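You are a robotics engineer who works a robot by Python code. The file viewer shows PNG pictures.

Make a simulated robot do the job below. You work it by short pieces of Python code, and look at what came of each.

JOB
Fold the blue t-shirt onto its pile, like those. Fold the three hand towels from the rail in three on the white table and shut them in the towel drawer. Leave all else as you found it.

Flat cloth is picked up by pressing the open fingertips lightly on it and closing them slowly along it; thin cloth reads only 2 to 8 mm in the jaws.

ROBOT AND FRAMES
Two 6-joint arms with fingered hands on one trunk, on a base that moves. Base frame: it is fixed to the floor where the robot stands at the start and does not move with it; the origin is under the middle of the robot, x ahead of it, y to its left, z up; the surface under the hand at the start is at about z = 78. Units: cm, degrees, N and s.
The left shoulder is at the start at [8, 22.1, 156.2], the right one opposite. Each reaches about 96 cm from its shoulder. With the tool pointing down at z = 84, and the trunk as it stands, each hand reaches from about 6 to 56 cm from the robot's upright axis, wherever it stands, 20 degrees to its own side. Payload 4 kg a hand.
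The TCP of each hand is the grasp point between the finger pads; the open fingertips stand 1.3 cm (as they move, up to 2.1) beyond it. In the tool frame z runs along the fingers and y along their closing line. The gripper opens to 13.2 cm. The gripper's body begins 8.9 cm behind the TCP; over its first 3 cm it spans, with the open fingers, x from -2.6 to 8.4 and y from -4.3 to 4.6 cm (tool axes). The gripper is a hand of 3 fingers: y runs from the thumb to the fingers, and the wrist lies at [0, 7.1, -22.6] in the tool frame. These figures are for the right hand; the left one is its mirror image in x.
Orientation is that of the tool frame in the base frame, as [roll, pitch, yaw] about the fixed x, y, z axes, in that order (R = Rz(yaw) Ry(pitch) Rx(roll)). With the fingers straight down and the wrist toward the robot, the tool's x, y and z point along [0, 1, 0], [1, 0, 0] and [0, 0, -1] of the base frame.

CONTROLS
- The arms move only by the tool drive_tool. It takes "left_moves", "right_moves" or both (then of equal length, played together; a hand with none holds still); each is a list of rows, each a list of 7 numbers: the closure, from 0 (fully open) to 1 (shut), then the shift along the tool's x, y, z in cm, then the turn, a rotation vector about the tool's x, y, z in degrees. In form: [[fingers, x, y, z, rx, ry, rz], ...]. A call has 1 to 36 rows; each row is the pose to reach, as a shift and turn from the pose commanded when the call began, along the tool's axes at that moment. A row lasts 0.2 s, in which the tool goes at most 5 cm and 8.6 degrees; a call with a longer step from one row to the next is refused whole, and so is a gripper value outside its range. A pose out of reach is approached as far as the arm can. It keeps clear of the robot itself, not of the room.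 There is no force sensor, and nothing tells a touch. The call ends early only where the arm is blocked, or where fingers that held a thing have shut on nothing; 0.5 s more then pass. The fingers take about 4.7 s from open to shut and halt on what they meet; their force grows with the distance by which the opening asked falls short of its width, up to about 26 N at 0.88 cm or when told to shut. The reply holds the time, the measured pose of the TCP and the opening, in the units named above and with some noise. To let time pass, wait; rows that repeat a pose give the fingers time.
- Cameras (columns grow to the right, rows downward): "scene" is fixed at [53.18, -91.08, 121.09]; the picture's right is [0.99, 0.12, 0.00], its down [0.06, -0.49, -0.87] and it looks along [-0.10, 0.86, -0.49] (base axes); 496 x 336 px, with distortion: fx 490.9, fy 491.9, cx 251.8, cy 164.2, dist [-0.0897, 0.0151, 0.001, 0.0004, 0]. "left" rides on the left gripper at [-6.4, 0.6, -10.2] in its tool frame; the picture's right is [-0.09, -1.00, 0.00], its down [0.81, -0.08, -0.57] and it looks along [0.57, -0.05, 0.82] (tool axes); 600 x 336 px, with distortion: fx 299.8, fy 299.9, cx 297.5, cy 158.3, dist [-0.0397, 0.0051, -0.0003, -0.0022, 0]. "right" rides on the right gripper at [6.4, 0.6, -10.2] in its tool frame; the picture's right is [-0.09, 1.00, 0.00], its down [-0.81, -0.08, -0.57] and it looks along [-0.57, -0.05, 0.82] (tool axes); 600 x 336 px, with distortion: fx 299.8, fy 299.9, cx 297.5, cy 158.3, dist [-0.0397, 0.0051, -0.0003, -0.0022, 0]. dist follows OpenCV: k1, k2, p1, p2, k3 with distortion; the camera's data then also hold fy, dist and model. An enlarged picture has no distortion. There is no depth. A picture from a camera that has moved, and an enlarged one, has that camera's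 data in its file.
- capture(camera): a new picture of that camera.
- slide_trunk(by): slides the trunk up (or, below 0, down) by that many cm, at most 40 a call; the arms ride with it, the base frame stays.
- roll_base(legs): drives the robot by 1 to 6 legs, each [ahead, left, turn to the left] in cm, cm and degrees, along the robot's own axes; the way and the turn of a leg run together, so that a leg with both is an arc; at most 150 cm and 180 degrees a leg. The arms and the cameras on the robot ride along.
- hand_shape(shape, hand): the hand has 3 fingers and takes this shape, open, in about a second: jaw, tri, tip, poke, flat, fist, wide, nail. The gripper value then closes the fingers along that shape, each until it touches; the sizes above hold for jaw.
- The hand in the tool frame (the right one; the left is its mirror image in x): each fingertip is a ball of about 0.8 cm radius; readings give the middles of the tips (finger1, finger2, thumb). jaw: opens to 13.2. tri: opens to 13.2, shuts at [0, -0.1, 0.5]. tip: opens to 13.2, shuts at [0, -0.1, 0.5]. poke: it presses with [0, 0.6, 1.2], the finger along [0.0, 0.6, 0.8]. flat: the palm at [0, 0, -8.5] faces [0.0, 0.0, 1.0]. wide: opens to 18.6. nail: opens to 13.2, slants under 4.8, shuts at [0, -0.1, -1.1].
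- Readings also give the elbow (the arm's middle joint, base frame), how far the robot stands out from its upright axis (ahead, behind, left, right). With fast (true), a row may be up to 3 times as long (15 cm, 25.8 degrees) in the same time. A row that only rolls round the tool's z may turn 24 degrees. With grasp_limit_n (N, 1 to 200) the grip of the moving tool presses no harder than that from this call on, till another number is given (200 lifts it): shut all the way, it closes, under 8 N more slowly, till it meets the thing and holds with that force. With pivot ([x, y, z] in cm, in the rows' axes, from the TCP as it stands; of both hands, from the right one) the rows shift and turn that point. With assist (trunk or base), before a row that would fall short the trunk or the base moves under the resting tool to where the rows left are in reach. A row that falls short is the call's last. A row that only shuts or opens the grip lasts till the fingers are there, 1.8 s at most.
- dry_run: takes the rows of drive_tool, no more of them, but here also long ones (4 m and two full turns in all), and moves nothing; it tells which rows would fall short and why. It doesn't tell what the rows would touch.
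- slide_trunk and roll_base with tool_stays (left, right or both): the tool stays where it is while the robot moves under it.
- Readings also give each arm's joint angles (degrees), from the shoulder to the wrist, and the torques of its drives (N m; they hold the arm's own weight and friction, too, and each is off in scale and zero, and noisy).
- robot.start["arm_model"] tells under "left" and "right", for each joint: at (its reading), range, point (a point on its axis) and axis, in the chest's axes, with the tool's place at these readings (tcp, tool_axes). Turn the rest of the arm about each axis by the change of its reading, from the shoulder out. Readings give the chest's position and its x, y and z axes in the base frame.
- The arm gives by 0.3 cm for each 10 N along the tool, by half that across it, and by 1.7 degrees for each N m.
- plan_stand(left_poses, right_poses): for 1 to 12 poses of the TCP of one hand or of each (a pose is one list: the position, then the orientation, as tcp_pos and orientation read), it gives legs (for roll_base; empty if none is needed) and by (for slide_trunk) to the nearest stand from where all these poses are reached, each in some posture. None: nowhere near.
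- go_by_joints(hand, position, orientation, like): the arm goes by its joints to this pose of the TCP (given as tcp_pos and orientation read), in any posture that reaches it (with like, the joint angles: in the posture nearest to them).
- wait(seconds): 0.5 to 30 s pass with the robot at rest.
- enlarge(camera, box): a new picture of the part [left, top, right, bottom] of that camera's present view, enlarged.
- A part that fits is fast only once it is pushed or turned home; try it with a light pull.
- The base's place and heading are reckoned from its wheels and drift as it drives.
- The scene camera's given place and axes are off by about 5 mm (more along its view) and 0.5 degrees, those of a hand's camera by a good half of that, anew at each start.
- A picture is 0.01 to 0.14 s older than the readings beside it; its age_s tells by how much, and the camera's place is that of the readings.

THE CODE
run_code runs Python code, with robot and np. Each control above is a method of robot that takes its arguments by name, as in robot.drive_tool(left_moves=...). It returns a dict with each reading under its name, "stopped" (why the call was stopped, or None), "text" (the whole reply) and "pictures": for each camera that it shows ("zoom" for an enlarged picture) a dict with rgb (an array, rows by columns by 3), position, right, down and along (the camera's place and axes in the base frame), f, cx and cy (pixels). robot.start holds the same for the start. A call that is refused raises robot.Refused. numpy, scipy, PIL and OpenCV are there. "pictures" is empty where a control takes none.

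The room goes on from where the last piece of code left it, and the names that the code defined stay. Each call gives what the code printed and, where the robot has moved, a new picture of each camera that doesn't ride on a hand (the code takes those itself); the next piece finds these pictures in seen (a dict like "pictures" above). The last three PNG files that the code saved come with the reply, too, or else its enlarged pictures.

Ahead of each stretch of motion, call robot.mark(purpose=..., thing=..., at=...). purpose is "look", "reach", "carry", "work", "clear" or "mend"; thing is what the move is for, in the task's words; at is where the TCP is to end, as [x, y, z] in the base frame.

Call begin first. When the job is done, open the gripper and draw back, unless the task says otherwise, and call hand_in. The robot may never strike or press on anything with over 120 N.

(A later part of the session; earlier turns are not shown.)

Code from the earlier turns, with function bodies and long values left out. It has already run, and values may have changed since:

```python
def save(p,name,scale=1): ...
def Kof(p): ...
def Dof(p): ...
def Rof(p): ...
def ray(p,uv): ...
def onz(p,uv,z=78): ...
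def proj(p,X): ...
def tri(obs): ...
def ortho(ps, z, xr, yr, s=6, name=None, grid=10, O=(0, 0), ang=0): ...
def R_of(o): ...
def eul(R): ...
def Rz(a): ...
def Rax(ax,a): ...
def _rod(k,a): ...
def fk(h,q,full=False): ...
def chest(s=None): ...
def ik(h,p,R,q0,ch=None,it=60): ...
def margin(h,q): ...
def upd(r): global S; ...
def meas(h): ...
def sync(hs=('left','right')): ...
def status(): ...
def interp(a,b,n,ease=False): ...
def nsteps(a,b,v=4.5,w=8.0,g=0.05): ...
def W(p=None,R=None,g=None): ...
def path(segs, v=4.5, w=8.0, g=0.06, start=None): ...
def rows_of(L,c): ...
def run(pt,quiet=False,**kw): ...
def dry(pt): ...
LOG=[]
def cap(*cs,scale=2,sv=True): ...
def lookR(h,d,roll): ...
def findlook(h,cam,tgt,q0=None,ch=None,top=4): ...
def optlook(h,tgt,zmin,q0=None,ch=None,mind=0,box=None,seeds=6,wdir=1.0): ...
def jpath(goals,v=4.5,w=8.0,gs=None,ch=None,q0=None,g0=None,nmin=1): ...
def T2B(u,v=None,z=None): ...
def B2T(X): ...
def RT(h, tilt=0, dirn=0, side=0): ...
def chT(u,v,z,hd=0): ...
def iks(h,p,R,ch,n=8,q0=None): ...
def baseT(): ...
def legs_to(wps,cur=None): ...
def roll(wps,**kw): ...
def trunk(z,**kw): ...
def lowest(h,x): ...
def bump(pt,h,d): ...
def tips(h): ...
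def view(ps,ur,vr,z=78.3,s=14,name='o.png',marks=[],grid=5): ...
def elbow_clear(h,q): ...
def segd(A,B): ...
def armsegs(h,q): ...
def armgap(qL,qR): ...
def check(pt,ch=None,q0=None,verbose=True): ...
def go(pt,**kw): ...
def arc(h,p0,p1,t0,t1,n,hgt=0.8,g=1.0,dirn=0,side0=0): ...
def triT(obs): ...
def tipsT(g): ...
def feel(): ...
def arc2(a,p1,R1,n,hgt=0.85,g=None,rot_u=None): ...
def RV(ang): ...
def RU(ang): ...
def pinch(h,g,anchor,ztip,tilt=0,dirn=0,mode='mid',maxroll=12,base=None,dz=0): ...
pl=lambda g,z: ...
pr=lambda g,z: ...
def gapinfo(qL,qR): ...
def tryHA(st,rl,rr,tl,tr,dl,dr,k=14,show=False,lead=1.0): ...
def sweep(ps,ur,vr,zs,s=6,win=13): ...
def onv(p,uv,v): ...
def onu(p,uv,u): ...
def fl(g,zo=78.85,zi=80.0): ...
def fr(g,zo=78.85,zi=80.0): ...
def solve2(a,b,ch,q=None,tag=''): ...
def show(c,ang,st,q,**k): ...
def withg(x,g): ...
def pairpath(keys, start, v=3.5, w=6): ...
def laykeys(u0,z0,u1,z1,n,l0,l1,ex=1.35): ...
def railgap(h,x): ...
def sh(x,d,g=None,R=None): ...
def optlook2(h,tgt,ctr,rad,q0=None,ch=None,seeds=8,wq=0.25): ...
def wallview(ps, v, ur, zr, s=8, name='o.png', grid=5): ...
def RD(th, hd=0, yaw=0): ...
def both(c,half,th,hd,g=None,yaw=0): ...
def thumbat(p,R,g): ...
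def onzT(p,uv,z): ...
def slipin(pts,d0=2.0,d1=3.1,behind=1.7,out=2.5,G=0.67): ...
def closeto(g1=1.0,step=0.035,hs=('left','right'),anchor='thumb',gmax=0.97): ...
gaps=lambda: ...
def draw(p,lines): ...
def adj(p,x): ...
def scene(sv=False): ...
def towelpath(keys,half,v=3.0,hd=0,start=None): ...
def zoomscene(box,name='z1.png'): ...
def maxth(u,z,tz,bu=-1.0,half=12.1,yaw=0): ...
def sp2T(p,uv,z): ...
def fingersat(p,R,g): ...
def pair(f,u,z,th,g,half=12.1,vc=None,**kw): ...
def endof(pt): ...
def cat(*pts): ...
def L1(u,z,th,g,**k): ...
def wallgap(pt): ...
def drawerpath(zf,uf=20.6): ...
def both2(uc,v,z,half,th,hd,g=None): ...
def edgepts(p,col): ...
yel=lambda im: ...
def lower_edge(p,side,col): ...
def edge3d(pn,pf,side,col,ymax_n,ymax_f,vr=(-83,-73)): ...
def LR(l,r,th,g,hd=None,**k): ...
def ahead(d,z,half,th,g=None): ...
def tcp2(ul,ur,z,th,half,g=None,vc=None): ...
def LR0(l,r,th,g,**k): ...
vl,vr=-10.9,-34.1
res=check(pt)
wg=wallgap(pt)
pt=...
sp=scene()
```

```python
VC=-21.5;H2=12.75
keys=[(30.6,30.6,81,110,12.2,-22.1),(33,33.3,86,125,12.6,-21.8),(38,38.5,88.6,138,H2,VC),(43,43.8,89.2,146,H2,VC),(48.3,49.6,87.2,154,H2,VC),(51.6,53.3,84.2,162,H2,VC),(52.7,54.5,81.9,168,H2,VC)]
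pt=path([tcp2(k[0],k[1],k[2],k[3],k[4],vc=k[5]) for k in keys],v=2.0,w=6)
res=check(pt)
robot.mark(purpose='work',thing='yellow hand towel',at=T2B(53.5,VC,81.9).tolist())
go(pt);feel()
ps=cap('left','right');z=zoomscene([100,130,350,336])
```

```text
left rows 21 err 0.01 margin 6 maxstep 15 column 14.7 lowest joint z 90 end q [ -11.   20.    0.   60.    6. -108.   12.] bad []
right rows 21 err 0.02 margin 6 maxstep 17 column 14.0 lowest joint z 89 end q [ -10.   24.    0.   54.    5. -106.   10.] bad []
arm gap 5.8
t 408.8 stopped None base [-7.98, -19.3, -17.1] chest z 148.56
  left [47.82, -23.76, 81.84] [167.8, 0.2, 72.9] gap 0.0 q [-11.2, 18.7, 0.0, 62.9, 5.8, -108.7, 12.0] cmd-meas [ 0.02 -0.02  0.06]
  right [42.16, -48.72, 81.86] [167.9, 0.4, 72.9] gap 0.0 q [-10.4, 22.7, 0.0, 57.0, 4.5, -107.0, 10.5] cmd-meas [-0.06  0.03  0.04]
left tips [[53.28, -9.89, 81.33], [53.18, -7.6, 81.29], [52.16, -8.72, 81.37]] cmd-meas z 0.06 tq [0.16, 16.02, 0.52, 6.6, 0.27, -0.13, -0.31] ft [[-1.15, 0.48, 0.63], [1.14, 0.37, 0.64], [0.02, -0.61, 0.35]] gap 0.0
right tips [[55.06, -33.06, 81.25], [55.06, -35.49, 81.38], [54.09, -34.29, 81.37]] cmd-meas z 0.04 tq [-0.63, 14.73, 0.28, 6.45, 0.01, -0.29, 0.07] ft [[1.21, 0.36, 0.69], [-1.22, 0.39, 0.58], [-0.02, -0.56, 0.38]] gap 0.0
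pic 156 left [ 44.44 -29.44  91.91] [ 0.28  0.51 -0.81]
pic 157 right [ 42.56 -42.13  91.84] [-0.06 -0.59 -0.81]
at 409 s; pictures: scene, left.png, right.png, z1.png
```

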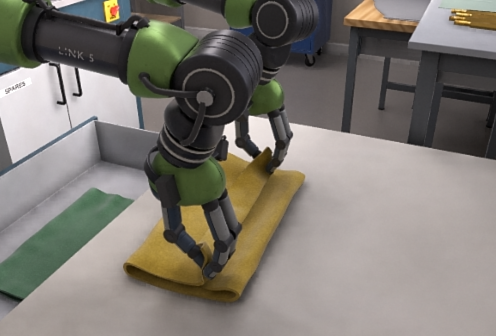

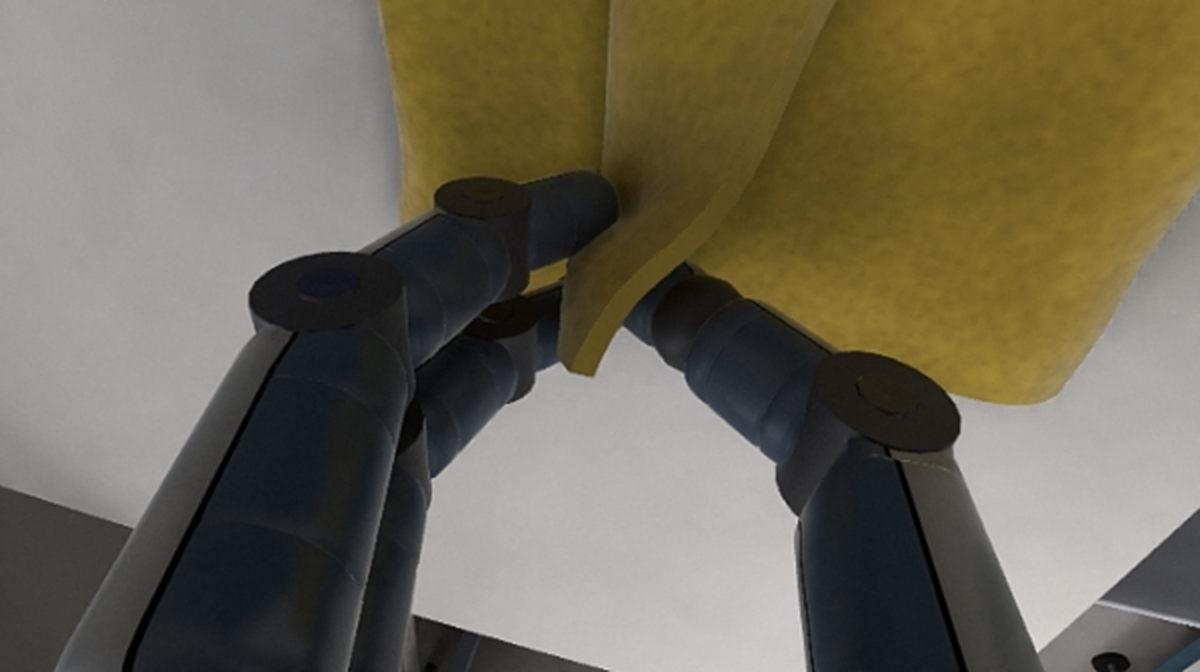

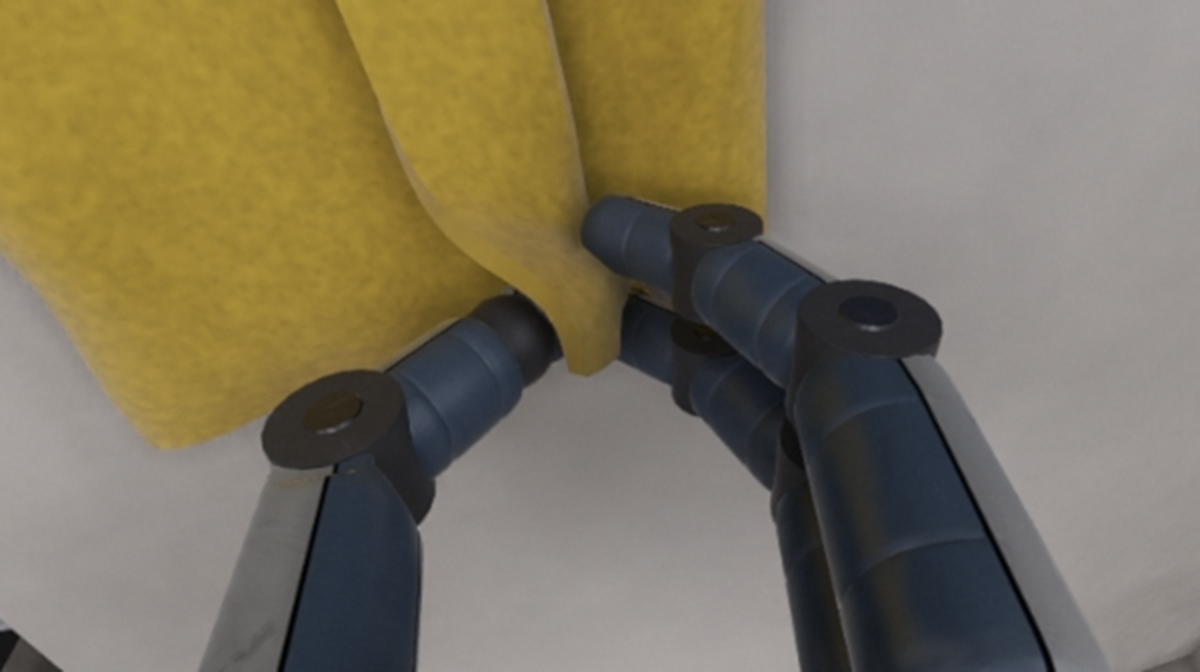

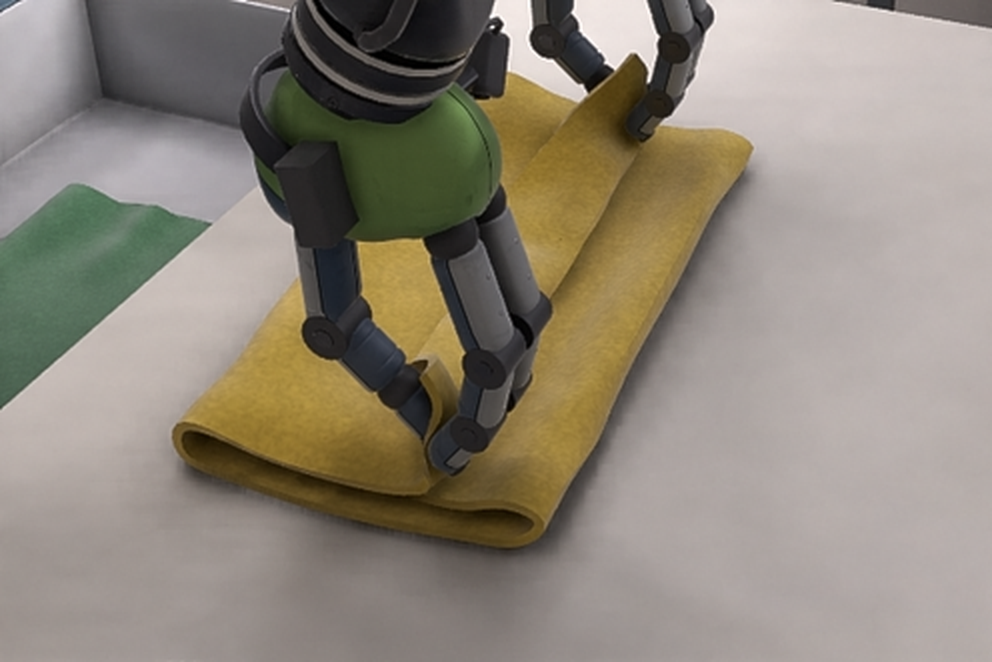

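```python
H2=13.6
pt=path([tcp2(53.6,55.2,82.7,172,H2)],v=0.6,w=3)
res=check(pt)
go(pt);feel()
ps=cap('left','right');z=zoomscene([100,130,350,336])
```

```text
left rows 3 err 0.00 margin 4 maxstep 3 column 17.3 lowest joint z 106 end q [ -10.   24.    0.   56.    6. -111.   11.] bad []
right rows 3 err 0.00 margin 6 maxstep 3 column 17.1 lowest joint z 106 end q [  -9.   28.    0.   50.    5. -109.    9.] bad []
arm gap 8.4
t 410.0 stopped None base [-7.98, -19.3, -17.1] chest z 148.56
  left [48.97, -23.4, 82.64] [171.8, 0.3, 72.8] gap 0.0 q [-9.8, 23.2, 0.0, 57.2, 5.9, -111.5, 10.6] cmd-meas [-0.02  0.17  0.06]
  right [42.62, -49.62, 82.68] [171.8, 0.0, 73.0] gap 0.0 q [-9.1, 26.8, 0.0, 51.6, 4.8, -109.6, 9.0] cmd-meas [-0.09 -0.09  0.02]
left tips [[54.23, -9.21, 82.09], [54.13, -6.92, 82.05], [53.12, -8.04, 82.21]] cmd-meas z 0.06 tq [2.69, 16.54, 0.24, 5.85, -0.88, -0.62, 0.1] ft [[-1.15, 0.48, 0.63], [1.14, 0.37, 0.64], [0.02, -0.61, 0.35]] gap 0.0
right tips [[55.72, -33.78, 82.05], [55.73, -36.21, 82.16], [54.77, -35.01, 82.22]] cmd-meas z 0.02 tq [1.83, 15.48, 0.14, 5.69, -1.11, -0.66, 0.48] ft [[1.21, 0.36, 0.69], [-1.22, 0.39, 0.58], [-0.02, -0.56, 0.38]] gap 0.0
pic 158 left [ 46.26 -29.26  92.81] [ 0.23  0.52 -0.82]
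pic 159 right [ 43.65 -43.3   92.78] [-0.11 -0.57 -0.82]
at 410 s; pictures: scene, left.png, right.png, z1.png
```

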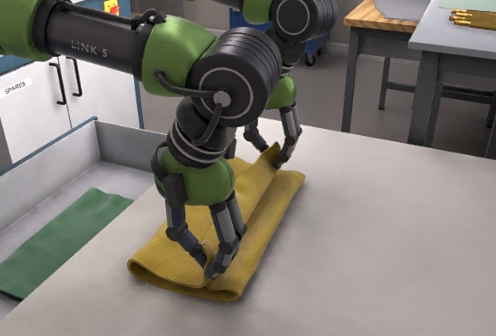

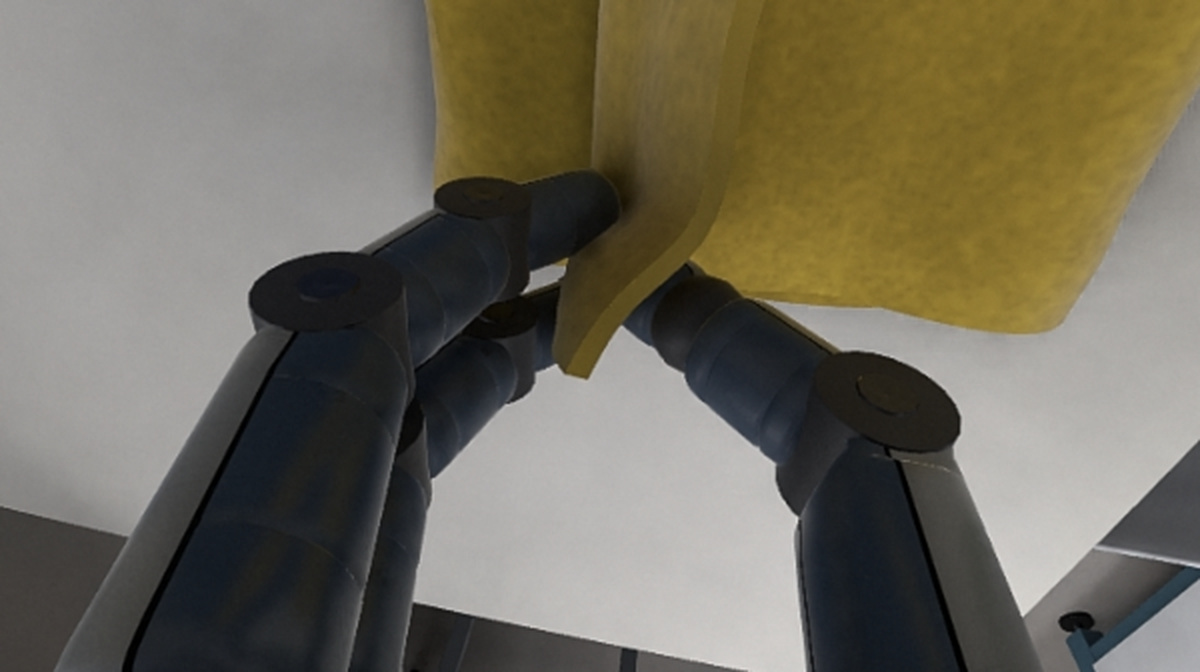

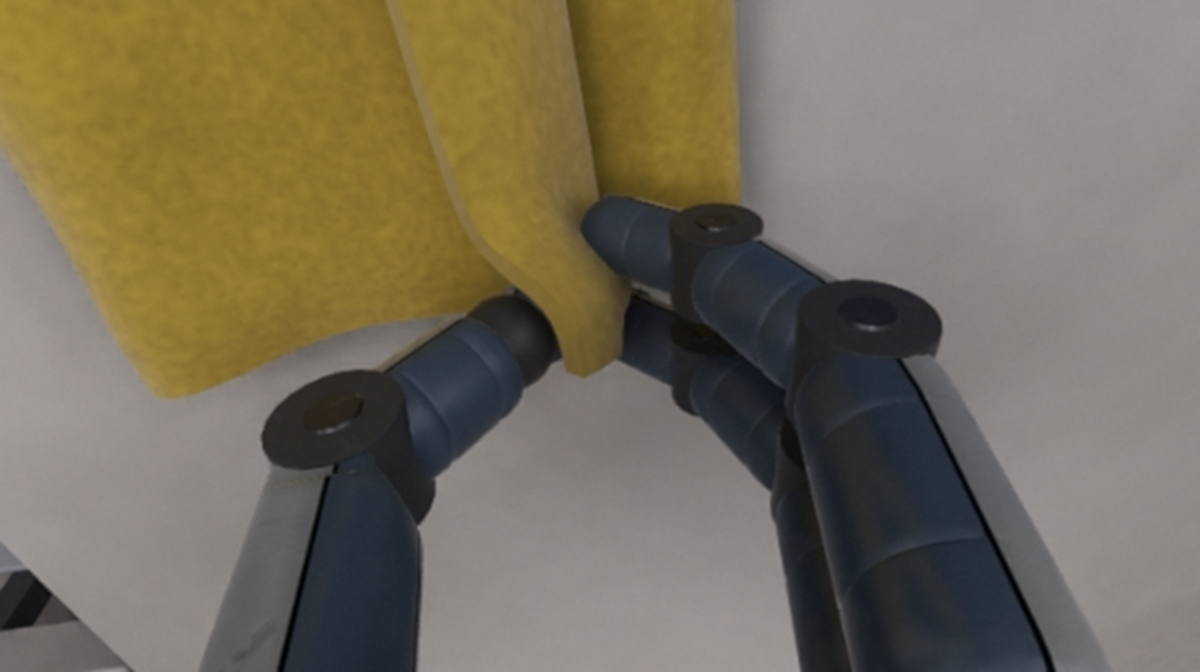

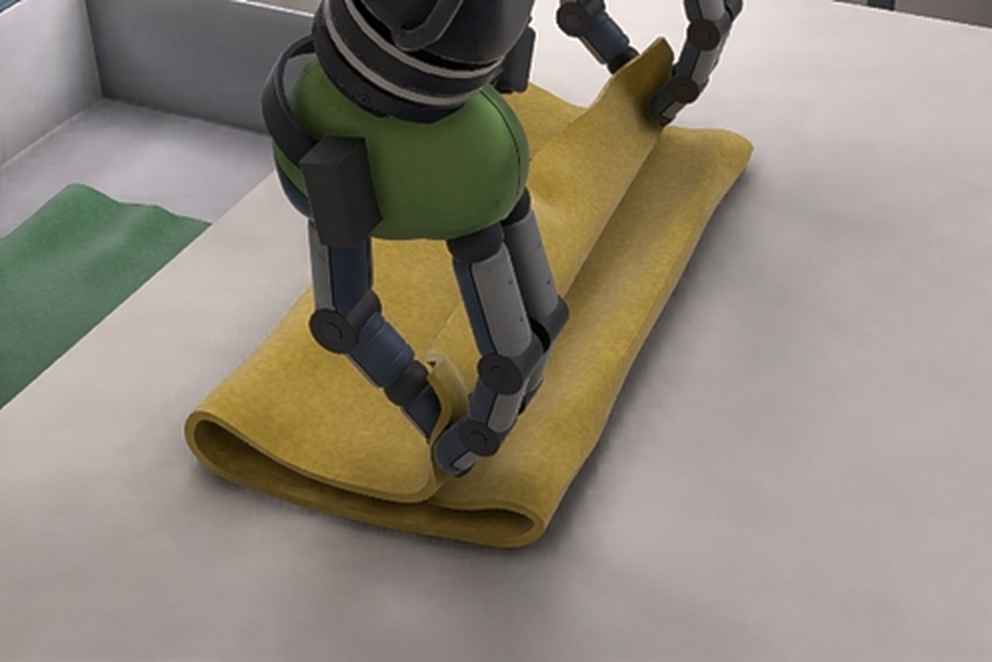

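```python
robot.mark(purpose='clear',thing='yellow hand towel',at=T2B(60,VC,84).tolist())
pt=path([pair(thumbat,(52.8,54.4),81.8,171,0.8,half=13.2),pair(thumbat,(53.6,55.0),81.5,166,0.62,half=12.4),pair(thumbat,(55.8,57.0),81.6,160,0.52,half=11.6,n=3)],g=0.05,v=1.2)
check(pt)
go(pt);feel()
ps=cap('left','right');z=zoomscene([100,130,350,336])
```

```text
left rows 11 err 0.02 margin 4 maxstep 2 column 17.3 lowest joint z 106 end q [ -12.   26.    0.   54.    4. -100.   12.] bad []
right rows 11 err 0.02 margin 7 maxstep 3 column 17.1 lowest joint z 106 end q [-11.  29.   0.  49.   4. -98.  10.] bad []
arm gap 5.5
t 413.6 stopped None base [-7.98, -19.3, -17.1] chest z 148.56
  left [53.92, -26.82, 83.32] [159.9, -0.2, 72.9] gap 6.3 q [-11.8, 25.2, 0.0, 55.7, 4.0, -100.3, 12.2] cmd-meas [ 0.05 -0.03  0.01]
  right [48.29, -49.46, 83.32] [160.1, 0.1, 73.0] gap 6.29 q [-10.9, 28.1, 0.0, 51.0, 3.6, -98.8, 10.5] cmd-meas [0.05 0.07 0.01]
left tips [[63.28, -11.09, 84.2], [63.21, -8.69, 84.19], [55.77, -9.91, 81.55]] cmd-meas z 0.01 tq [0.33, 17.2, 0.64, 7.59, 0.09, -0.14, -0.18] ft [[-1.2, 3.95, 0.5], [1.2, 3.87, 0.49], [-0.04, -4.02, 0.41]] gap 6.3
right tips [[64.52, -31.98, 84.22], [64.49, -34.44, 84.23], [56.97, -33.14, 81.54]] cmd-meas z 0.01 tq [-0.15, 15.22, -0.21, 6.96, 0.05, -0.3, 0.08] ft [[1.2, 3.96, 0.47], [-1.26, 3.93, 0.46], [0.04, -4.06, 0.42]] gap 6.29
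pic 160 left [ 49.24 -32.14  93.04] [ 0.39  0.48 -0.79]
pic 161 right [ 47.38 -42.51  93.03] [ 0.05 -0.62 -0.79]
at 414 s; pictures: scene, left.png, right.png, z1.png
```

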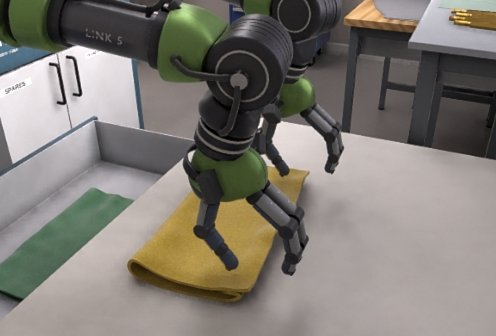

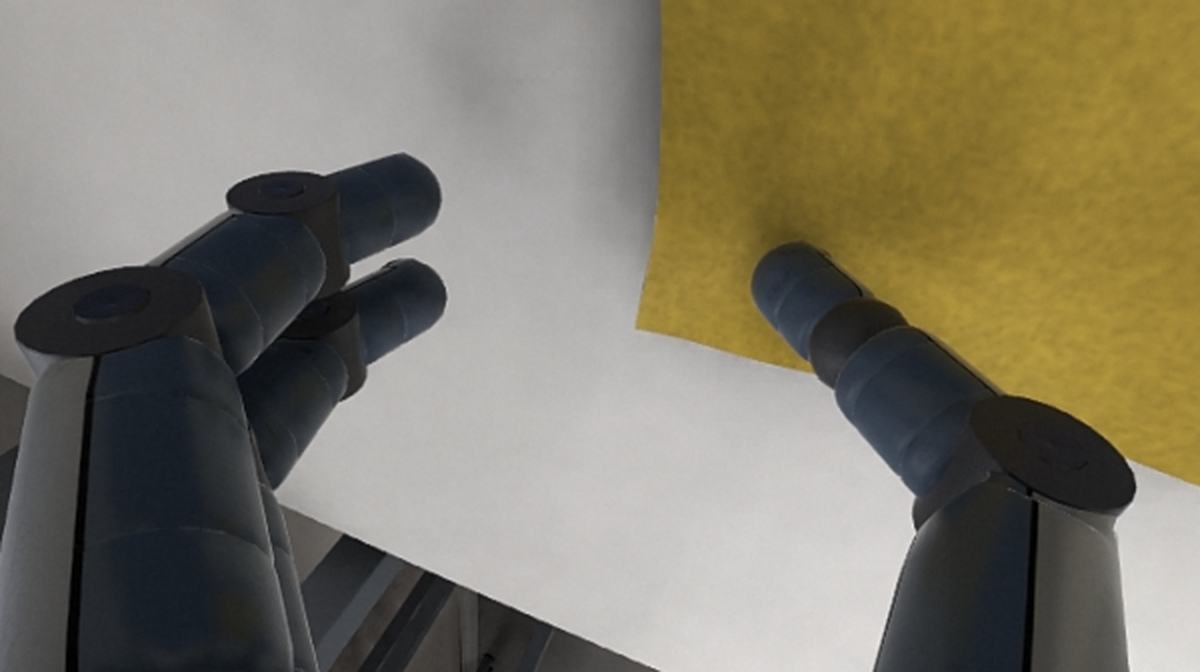

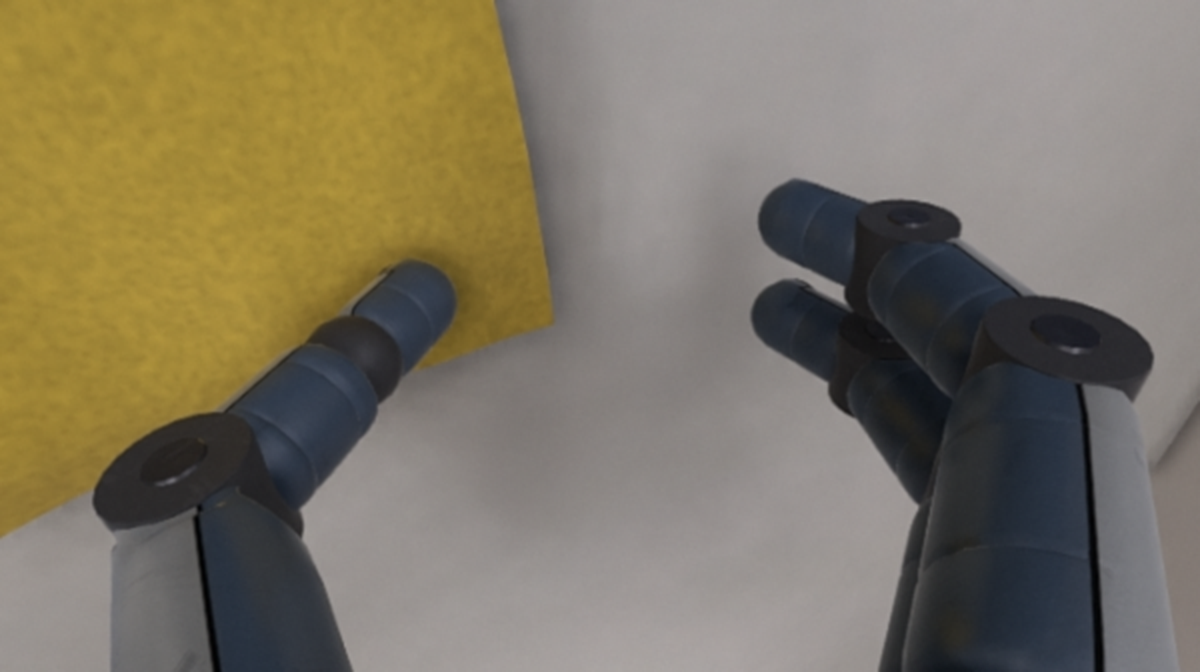

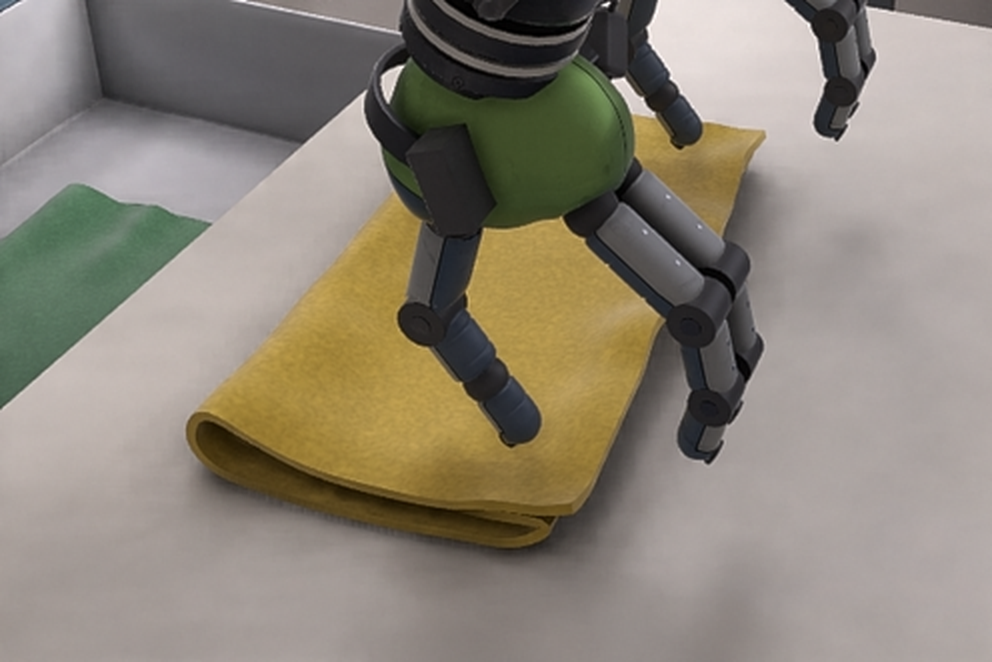

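```python
print('nose R',np.array(onv(z,np.array((186,432))/2,-35.9)).round(1),'top',np.array(onv(z,np.array((205,412))/2,-35.9)).round(1),'far',np.array(onv(z,np.array((555,525))/2,-35.4)).round(1),'flap end',np.array(onv(z,np.array((578,512))/2,-35.9)).round(1))
pl,pr=LOG[158][1],LOG[159][1]
print('nose L',sp2T(pl,(1068,312),79.5),sp2T(pl,(1195,90),79.3),'R',sp2T(pr,(165,395),79.5),sp2T(pr,(3,160),79.3))
print('flap L',sp2T(ps[0],(637,328),80.4),'R',sp2T(ps[1],(553,323),80.4))
```

```text
nose R [[ 44.2 -35.9  80.1]] top [[ 45.3 -35.9  81.5]] far [[ 59.8 -35.4  80.8]] flap end [[ 60.9 -35.9  82.3]]
nose L [[42.4 -7.5 79.5]] [[ 42.4 -12.8  79.3]] R [[ 43.8 -38.3  79.5]] [[ 43.5 -31.8  79.3]]
flap L [[59.  -7.1 80.4]] R [[ 60.2 -35.9  80.4]]
at 414 s; pictures: none, as the robot has not moved
```

```python
VC=-21.6;H=11.6
pt1=path([pair(thumbat,(52.5,53.5),83.3,163,0.58,half=H,v=2.5),pair(fingersat,(47.2,48.2),84.2,166,0.64,half=H,v=3.5),pair(fingersat,(46.9,47.9),79.8,171.5,0.645,half=H,v=1.3)])
pt2=path([pair(fingersat,(39.6,39.9),79.8,171,0.66,half=H,v=1.5),pair(fingersat,37.2,79.8,152,0.62,half=H,v=1.0),pair(fingersat,35.5,79.8,128,0.66,half=H,v=1.0)],start=endof(pt1))
check(cat(pt1,pt2))
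robot.mark(purpose='reach',thing='folded yellow towel',at=T2B(44.3,VC,79.8).tolist())
if go(pt1,quiet=True):
    feel();z=zoomscene([70,130,320,336],'z2.png')
    robot.mark(purpose='carry',thing='folded yellow towel',at=T2B(33.5,VC,78).tolist())
    go(pt2);feel()
    z=zoomscene([30,130,280,336]);ps=cap('left','right',sv=False);save(ps[0],'left.png',2)
```

```text
left rows 22 err 0.02 margin 0 maxstep 11 column 15.2 lowest joint z 97 end q [-40. -26.   0.  95.  -9. -60.  45.] bad []
right rows 22 err 0.02 margin 0 maxstep 11 column 14.5 lowest joint z 97 end q [-36. -27.   0.  95.  -8. -58.  39.] bad []
arm gap 5.4
left tips [[46.8, -11.18, 79.98], [46.85, -8.73, 79.96], [40.46, -9.91, 79.07]] cmd-meas z -0.16 tq [0.54, 10.73, 0.78, 4.91, 0.13, -0.26, -0.28] ft [[-1.24, 3.11, 0.48], [1.21, 3.16, 0.5], [0.02, -3.29, 0.42]] gap 4.7
right tips [[47.78, -32.11, 80.06], [47.83, -34.48, 79.97], [41.51, -33.26, 79.13]] cmd-meas z -0.17 tq [-0.4, 8.51, 0.0, 4.89, 0.09, -0.24, -0.01] ft [[1.14, 3.13, 0.41], [-1.23, 3.17, 0.52], [-0.01, -3.2, 0.37]] gap 4.68
t 419.3 stopped None base [-7.98, -19.3, -17.1] chest z 148.56
  left [28.79, -19.18, 77.71] [127.8, 0.1, 72.9] gap 4.66 q [-39.8, -26.5, 0.0, 94.8, -9.0, -59.2, 44.1] cmd-meas [ 0.04 -0.09 -0.03]
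  right [22.0, -41.47, 77.7] [127.8, 0.3, 72.9] gap 4.58 q [-36.8, -27.0, 0.0, 95.1, -8.7, -58.7, 40.4] cmd-meas [ 0.05  0.01 -0.02]
left tips [[35.54, -11.14, 80.05], [35.46, -8.75, 79.87], [31.58, -9.97, 75.11]] cmd-meas z -0.03 tq [-0.57, -1.09, 0.64, 4.33, 0.12, 0.12, -0.33] ft [[-1.22, 3.32, 0.47], [1.17, 3.13, 0.5], [-0.04, -3.01, 0.36]] gap 4.66
right tips [[35.41, -32.08, 79.92], [35.52, -34.45, 79.89], [31.66, -33.23, 75.06]] cmd-meas z -0.02 tq [-0.6, -3.51, -0.07, 4.93, -0.02, -0.16, 0.17] ft [[1.14, 3.13, 0.41], [-1.23, 3.17, 0.52], [0.01, -3.01, 0.43]] gap 4.58
pic 162 left [ 19.58 -23.08  84.42] [ 0.75  0.36 -0.55]
pic 163 right [ 16.55 -33.13  84.32] [ 0.42 -0.73 -0.54]
at 419 s; pictures: scene, z2.png, z1.png, left.png
```

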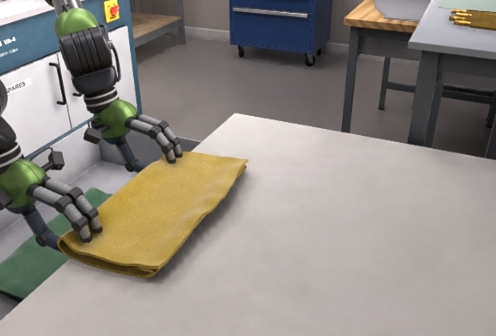

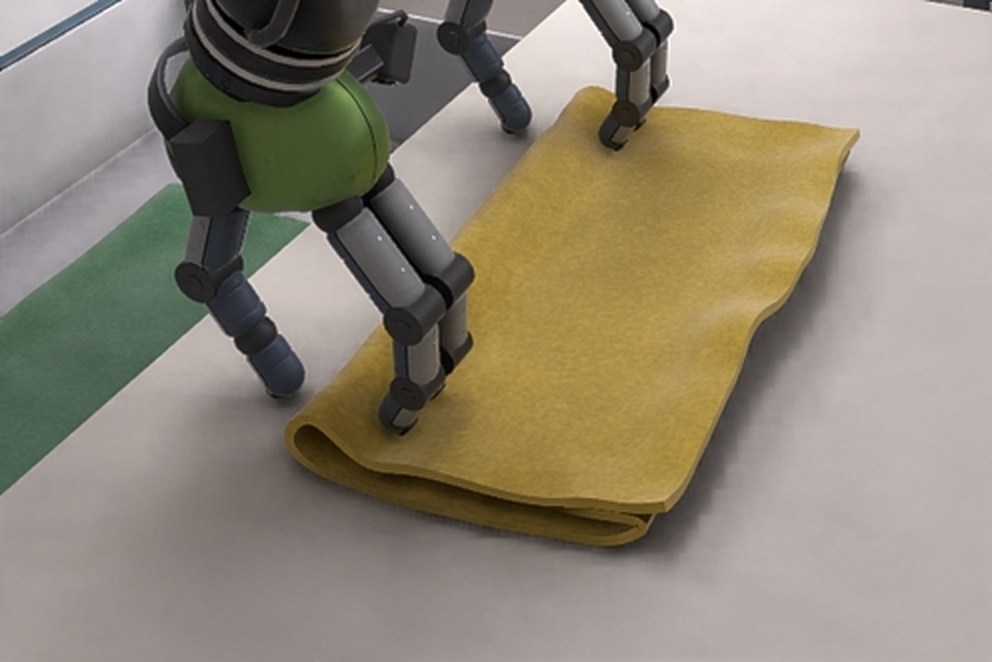

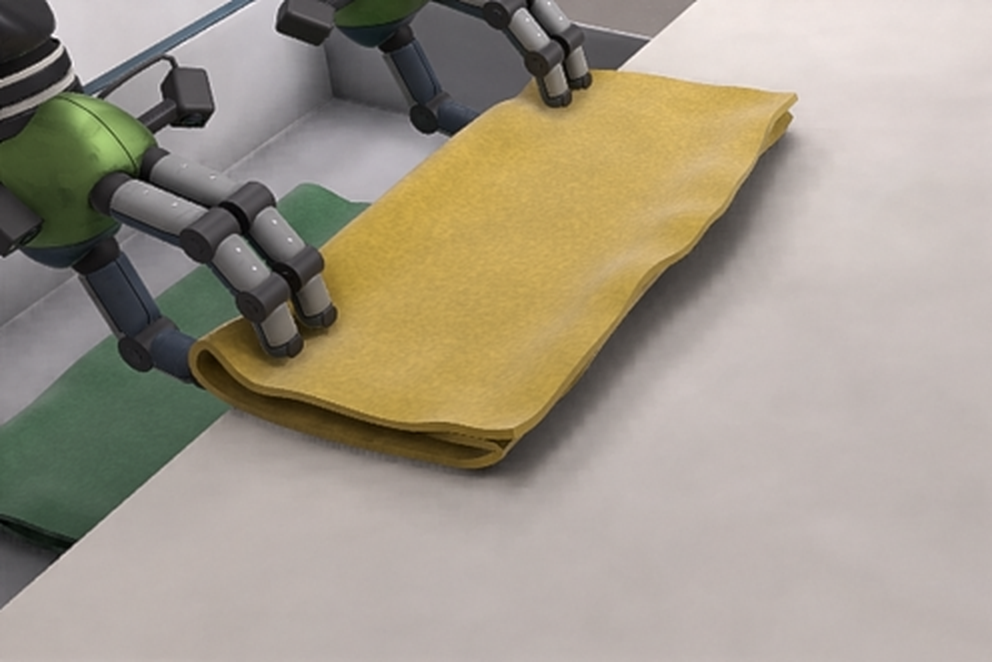

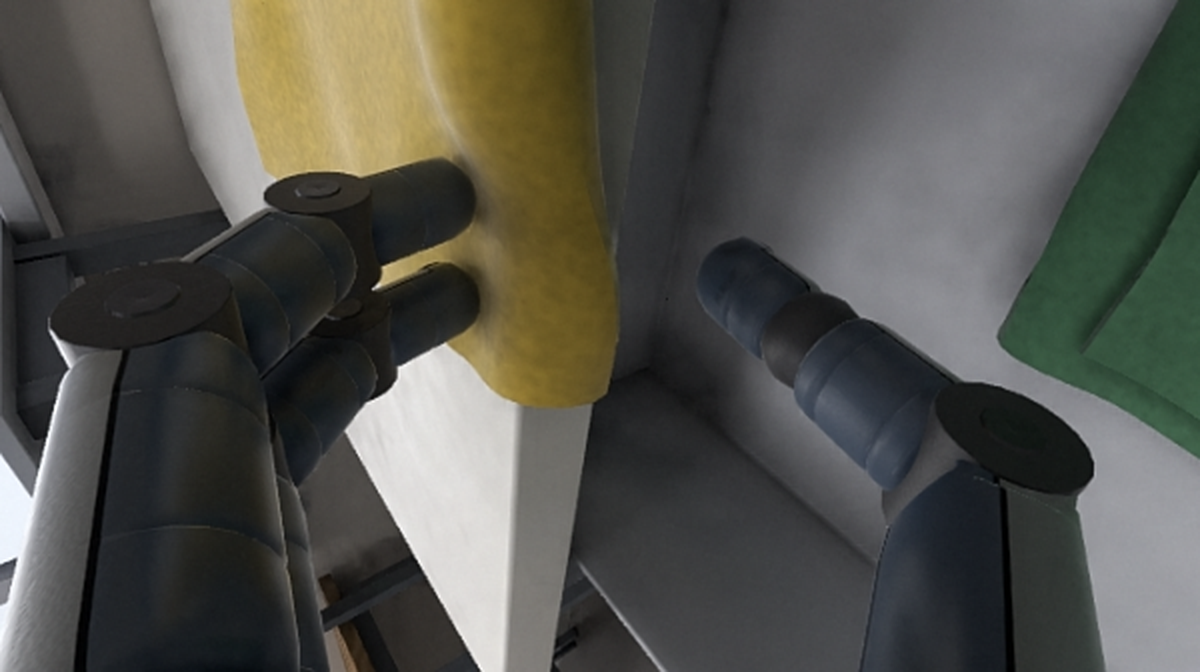

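```python
robot.mark(purpose='reach',thing='folded yellow towel',at=T2B(33.8,VC,79).tolist())
pt=path([pair(fingersat,35.3,79.8,116,0.8,half=H),pair(fingersat,34.85,79.82,116,0.9,half=H),pair(fingersat,34.4,79.75,116,1.0,half=H,n=4)],g=0.035)
go(pt);feel()
z=zoomscene([30,130,280,336]);ps=cap('left','right')
```

```text
t 422.2 stopped None base [-7.98, -19.3, -17.1] chest z 148.56
  left [29.09, -19.27, 79.16] [116.0, 0.1, 72.9] gap 1.07 q [-48.4, -28.3, 0.0, 92.4, -23.4, -50.1, 61.7] cmd-meas [ 0.11 -0.11  0.06]
  right [22.31, -41.56, 79.26] [115.9, 0.4, 72.9] gap 0.18 q [-45.1, -29.2, 0.0, 93.0, -22.8, -48.8, 57.6] cmd-meas [ 0.1  -0.01 -0.04]
left tips [[34.57, -11.13, 80.23], [34.44, -8.72, 80.02], [33.26, -9.87, 78.29]] cmd-meas z 0.06 tq [0.51, -1.98, 1.34, 5.19, -0.04, -0.11, -0.11] ft [[-1.21, 1.45, 0.54], [1.2, 1.21, 0.51], [0.05, -0.87, 0.21]] gap 1.07
right tips [[34.49, -31.98, 80.06], [34.63, -34.4, 80.2], [33.46, -33.28, 78.25]] cmd-meas z -0.04 tq [-1.11, -4.27, -0.09, 5.08, -0.13, -0.29, 0.22] ft [[1.24, 1.17, 0.55], [-1.18, 1.34, 0.62], [-0.05, -0.92, 0.42]] gap 0.18
pic 164 left [ 18.73 -22.82  84.16] [ 0.85  0.34 -0.41]
pic 165 right [ 15.7  -32.85  84.15] [ 0.51 -0.76 -0.4 ]
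at 422 s; pictures: scene, z1.png, left.png, right.png
```

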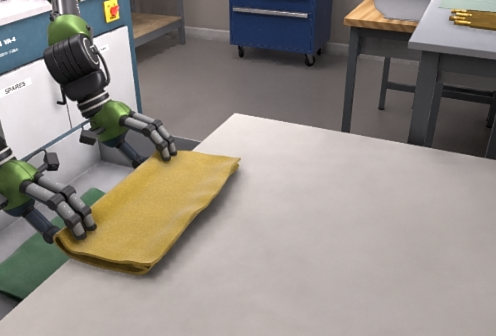

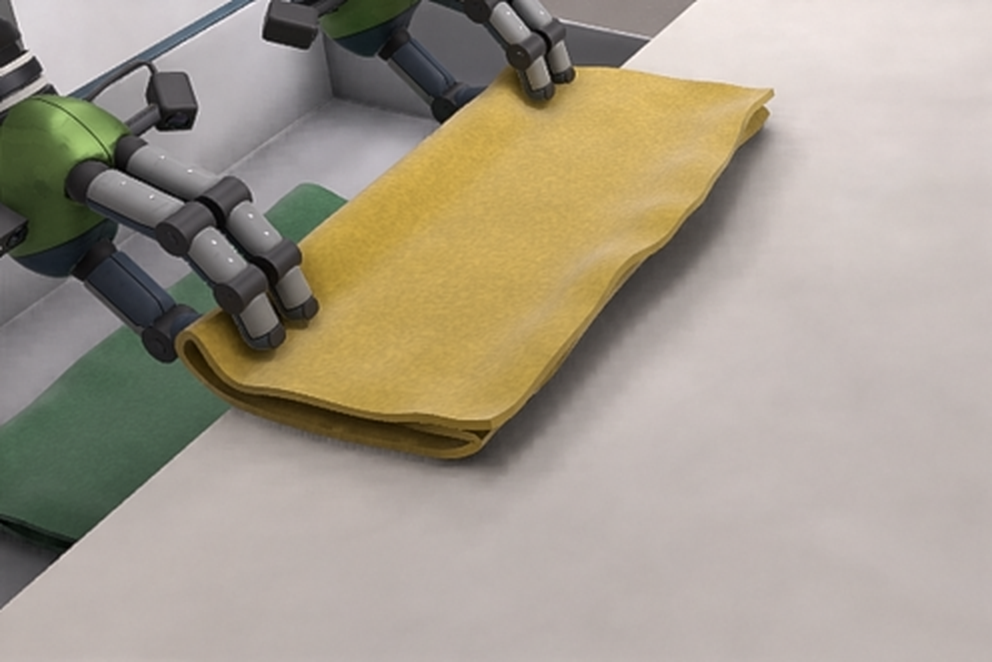

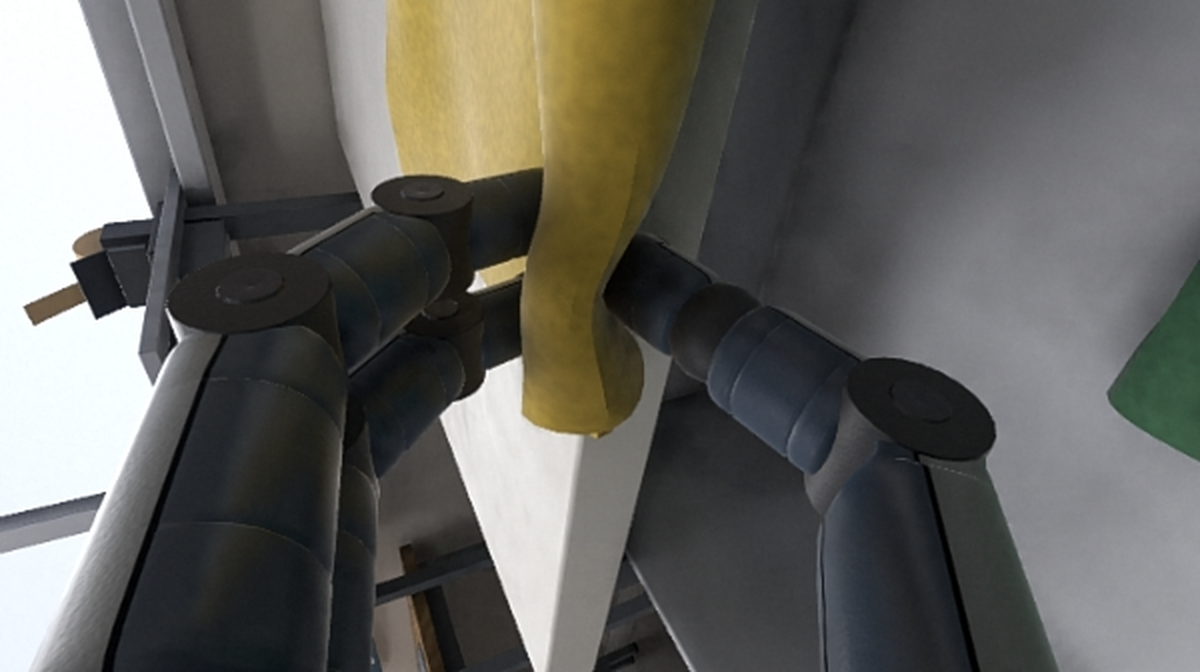

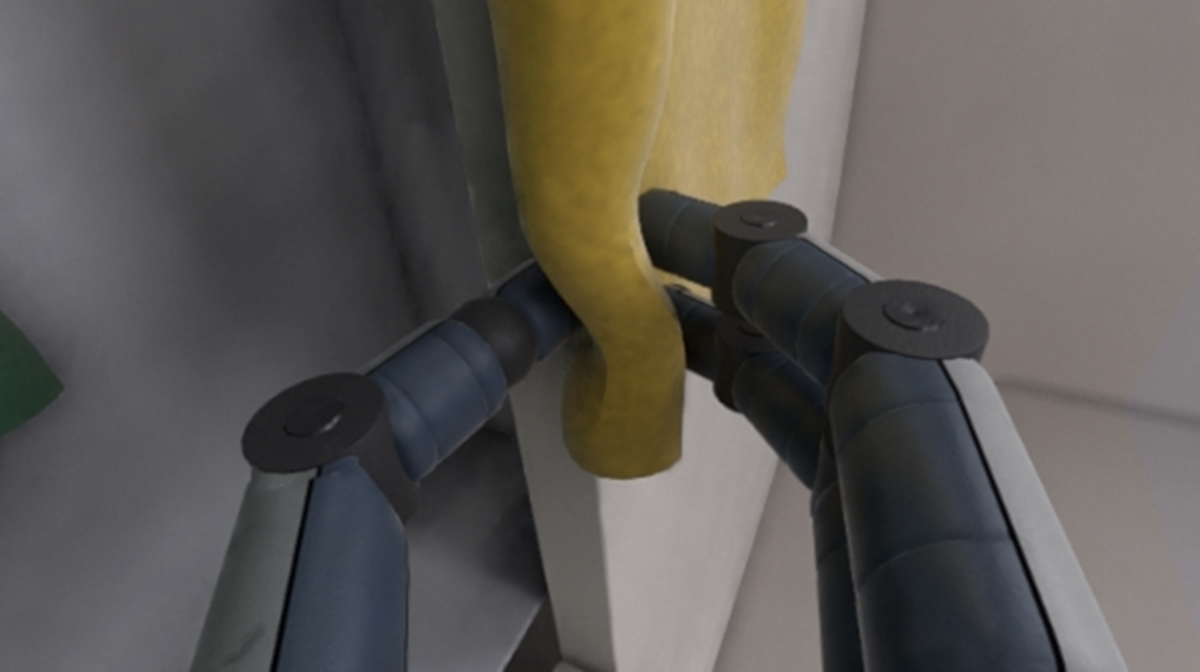

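```python
VC=-21.5
keys=[(30,78.7,117),(25.8,76.6,120),(22.3,74.2,126),(19,72,136),(16.5,70,145),(15.7,68.7,148)]
pt=path([both((k[0],VC,k[1]),H,k[2],0) for k in keys],v=1.6,w=5)
res=check(pt);print(wallgap(pt))
robot.mark(purpose='carry',thing='folded yellow towel',at=T2B(15.7,VC,68.7).tolist())
go(pt);feel()
ps=cap('left','right');z=zoomscene([0,130,160,310])
```

```text
left rows 16 err 0.00 margin 27 maxstep 5 column 15.9 lowest joint z 92 end q [-73. -28.   0.  85.   9. -59.  68.] bad []
right rows 16 err 0.00 margin 29 maxstep 5 column 16.1 lowest joint z 92 end q [-69. -30.   0.  85.   9. -58.  64.] bad []
arm gap 5.4
[(np.float64(2.1), 15, 2), (np.float64(1.8), 15, 2)]
t 426.8 stopped None base [-7.98, -19.3, -17.1] chest z 148.56
  left [12.16, -13.93, 68.57] [147.5, 0.1, 72.9] gap 1.04 q [-74.6, -28.8, 0.0, 84.4, 8.6, -57.7, 70.2] cmd-meas [-0.04 -0.13  0.13]
  right [5.31, -36.23, 68.62] [147.7, 0.2, 72.7] gap 0.23 q [-72.2, -29.9, 0.0, 85.0, 8.5, -57.9, 67.3] cmd-meas [ 0.03 -0.01  0.08]
left tips [[17.0, -11.01, 68.91], [16.87, -8.55, 68.74], [15.11, -9.79, 67.96]] cmd-meas z 0.13 tq [0.74, -3.58, 0.41, 3.73, 0.05, -0.21, -0.16] ft [[-1.24, 1.28, 0.41], [1.22, 1.08, 0.48], [-0.02, -0.83, 0.2]] gap 1.04
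right tips [[16.89, -31.93, 68.71], [16.98, -34.25, 68.78], [15.12, -33.14, 67.77]] cmd-meas z 0.08 tq [-0.19, -4.28, 0.01, 4.42, 0.01, -0.35, 0.18] ft [[1.17, 1.08, 0.57], [-1.15, 1.2, 0.57], [-0.05, -0.92, 0.42]] gap 0.23
pic 166 left [  5.54 -18.62  77.47] [ 0.54  0.43 -0.72]
pic 167 right [  2.51 -28.68  77.47] [ 0.2  -0.67 -0.72]
at 427 s; pictures: scene, left.png, right.png, z1.png
```

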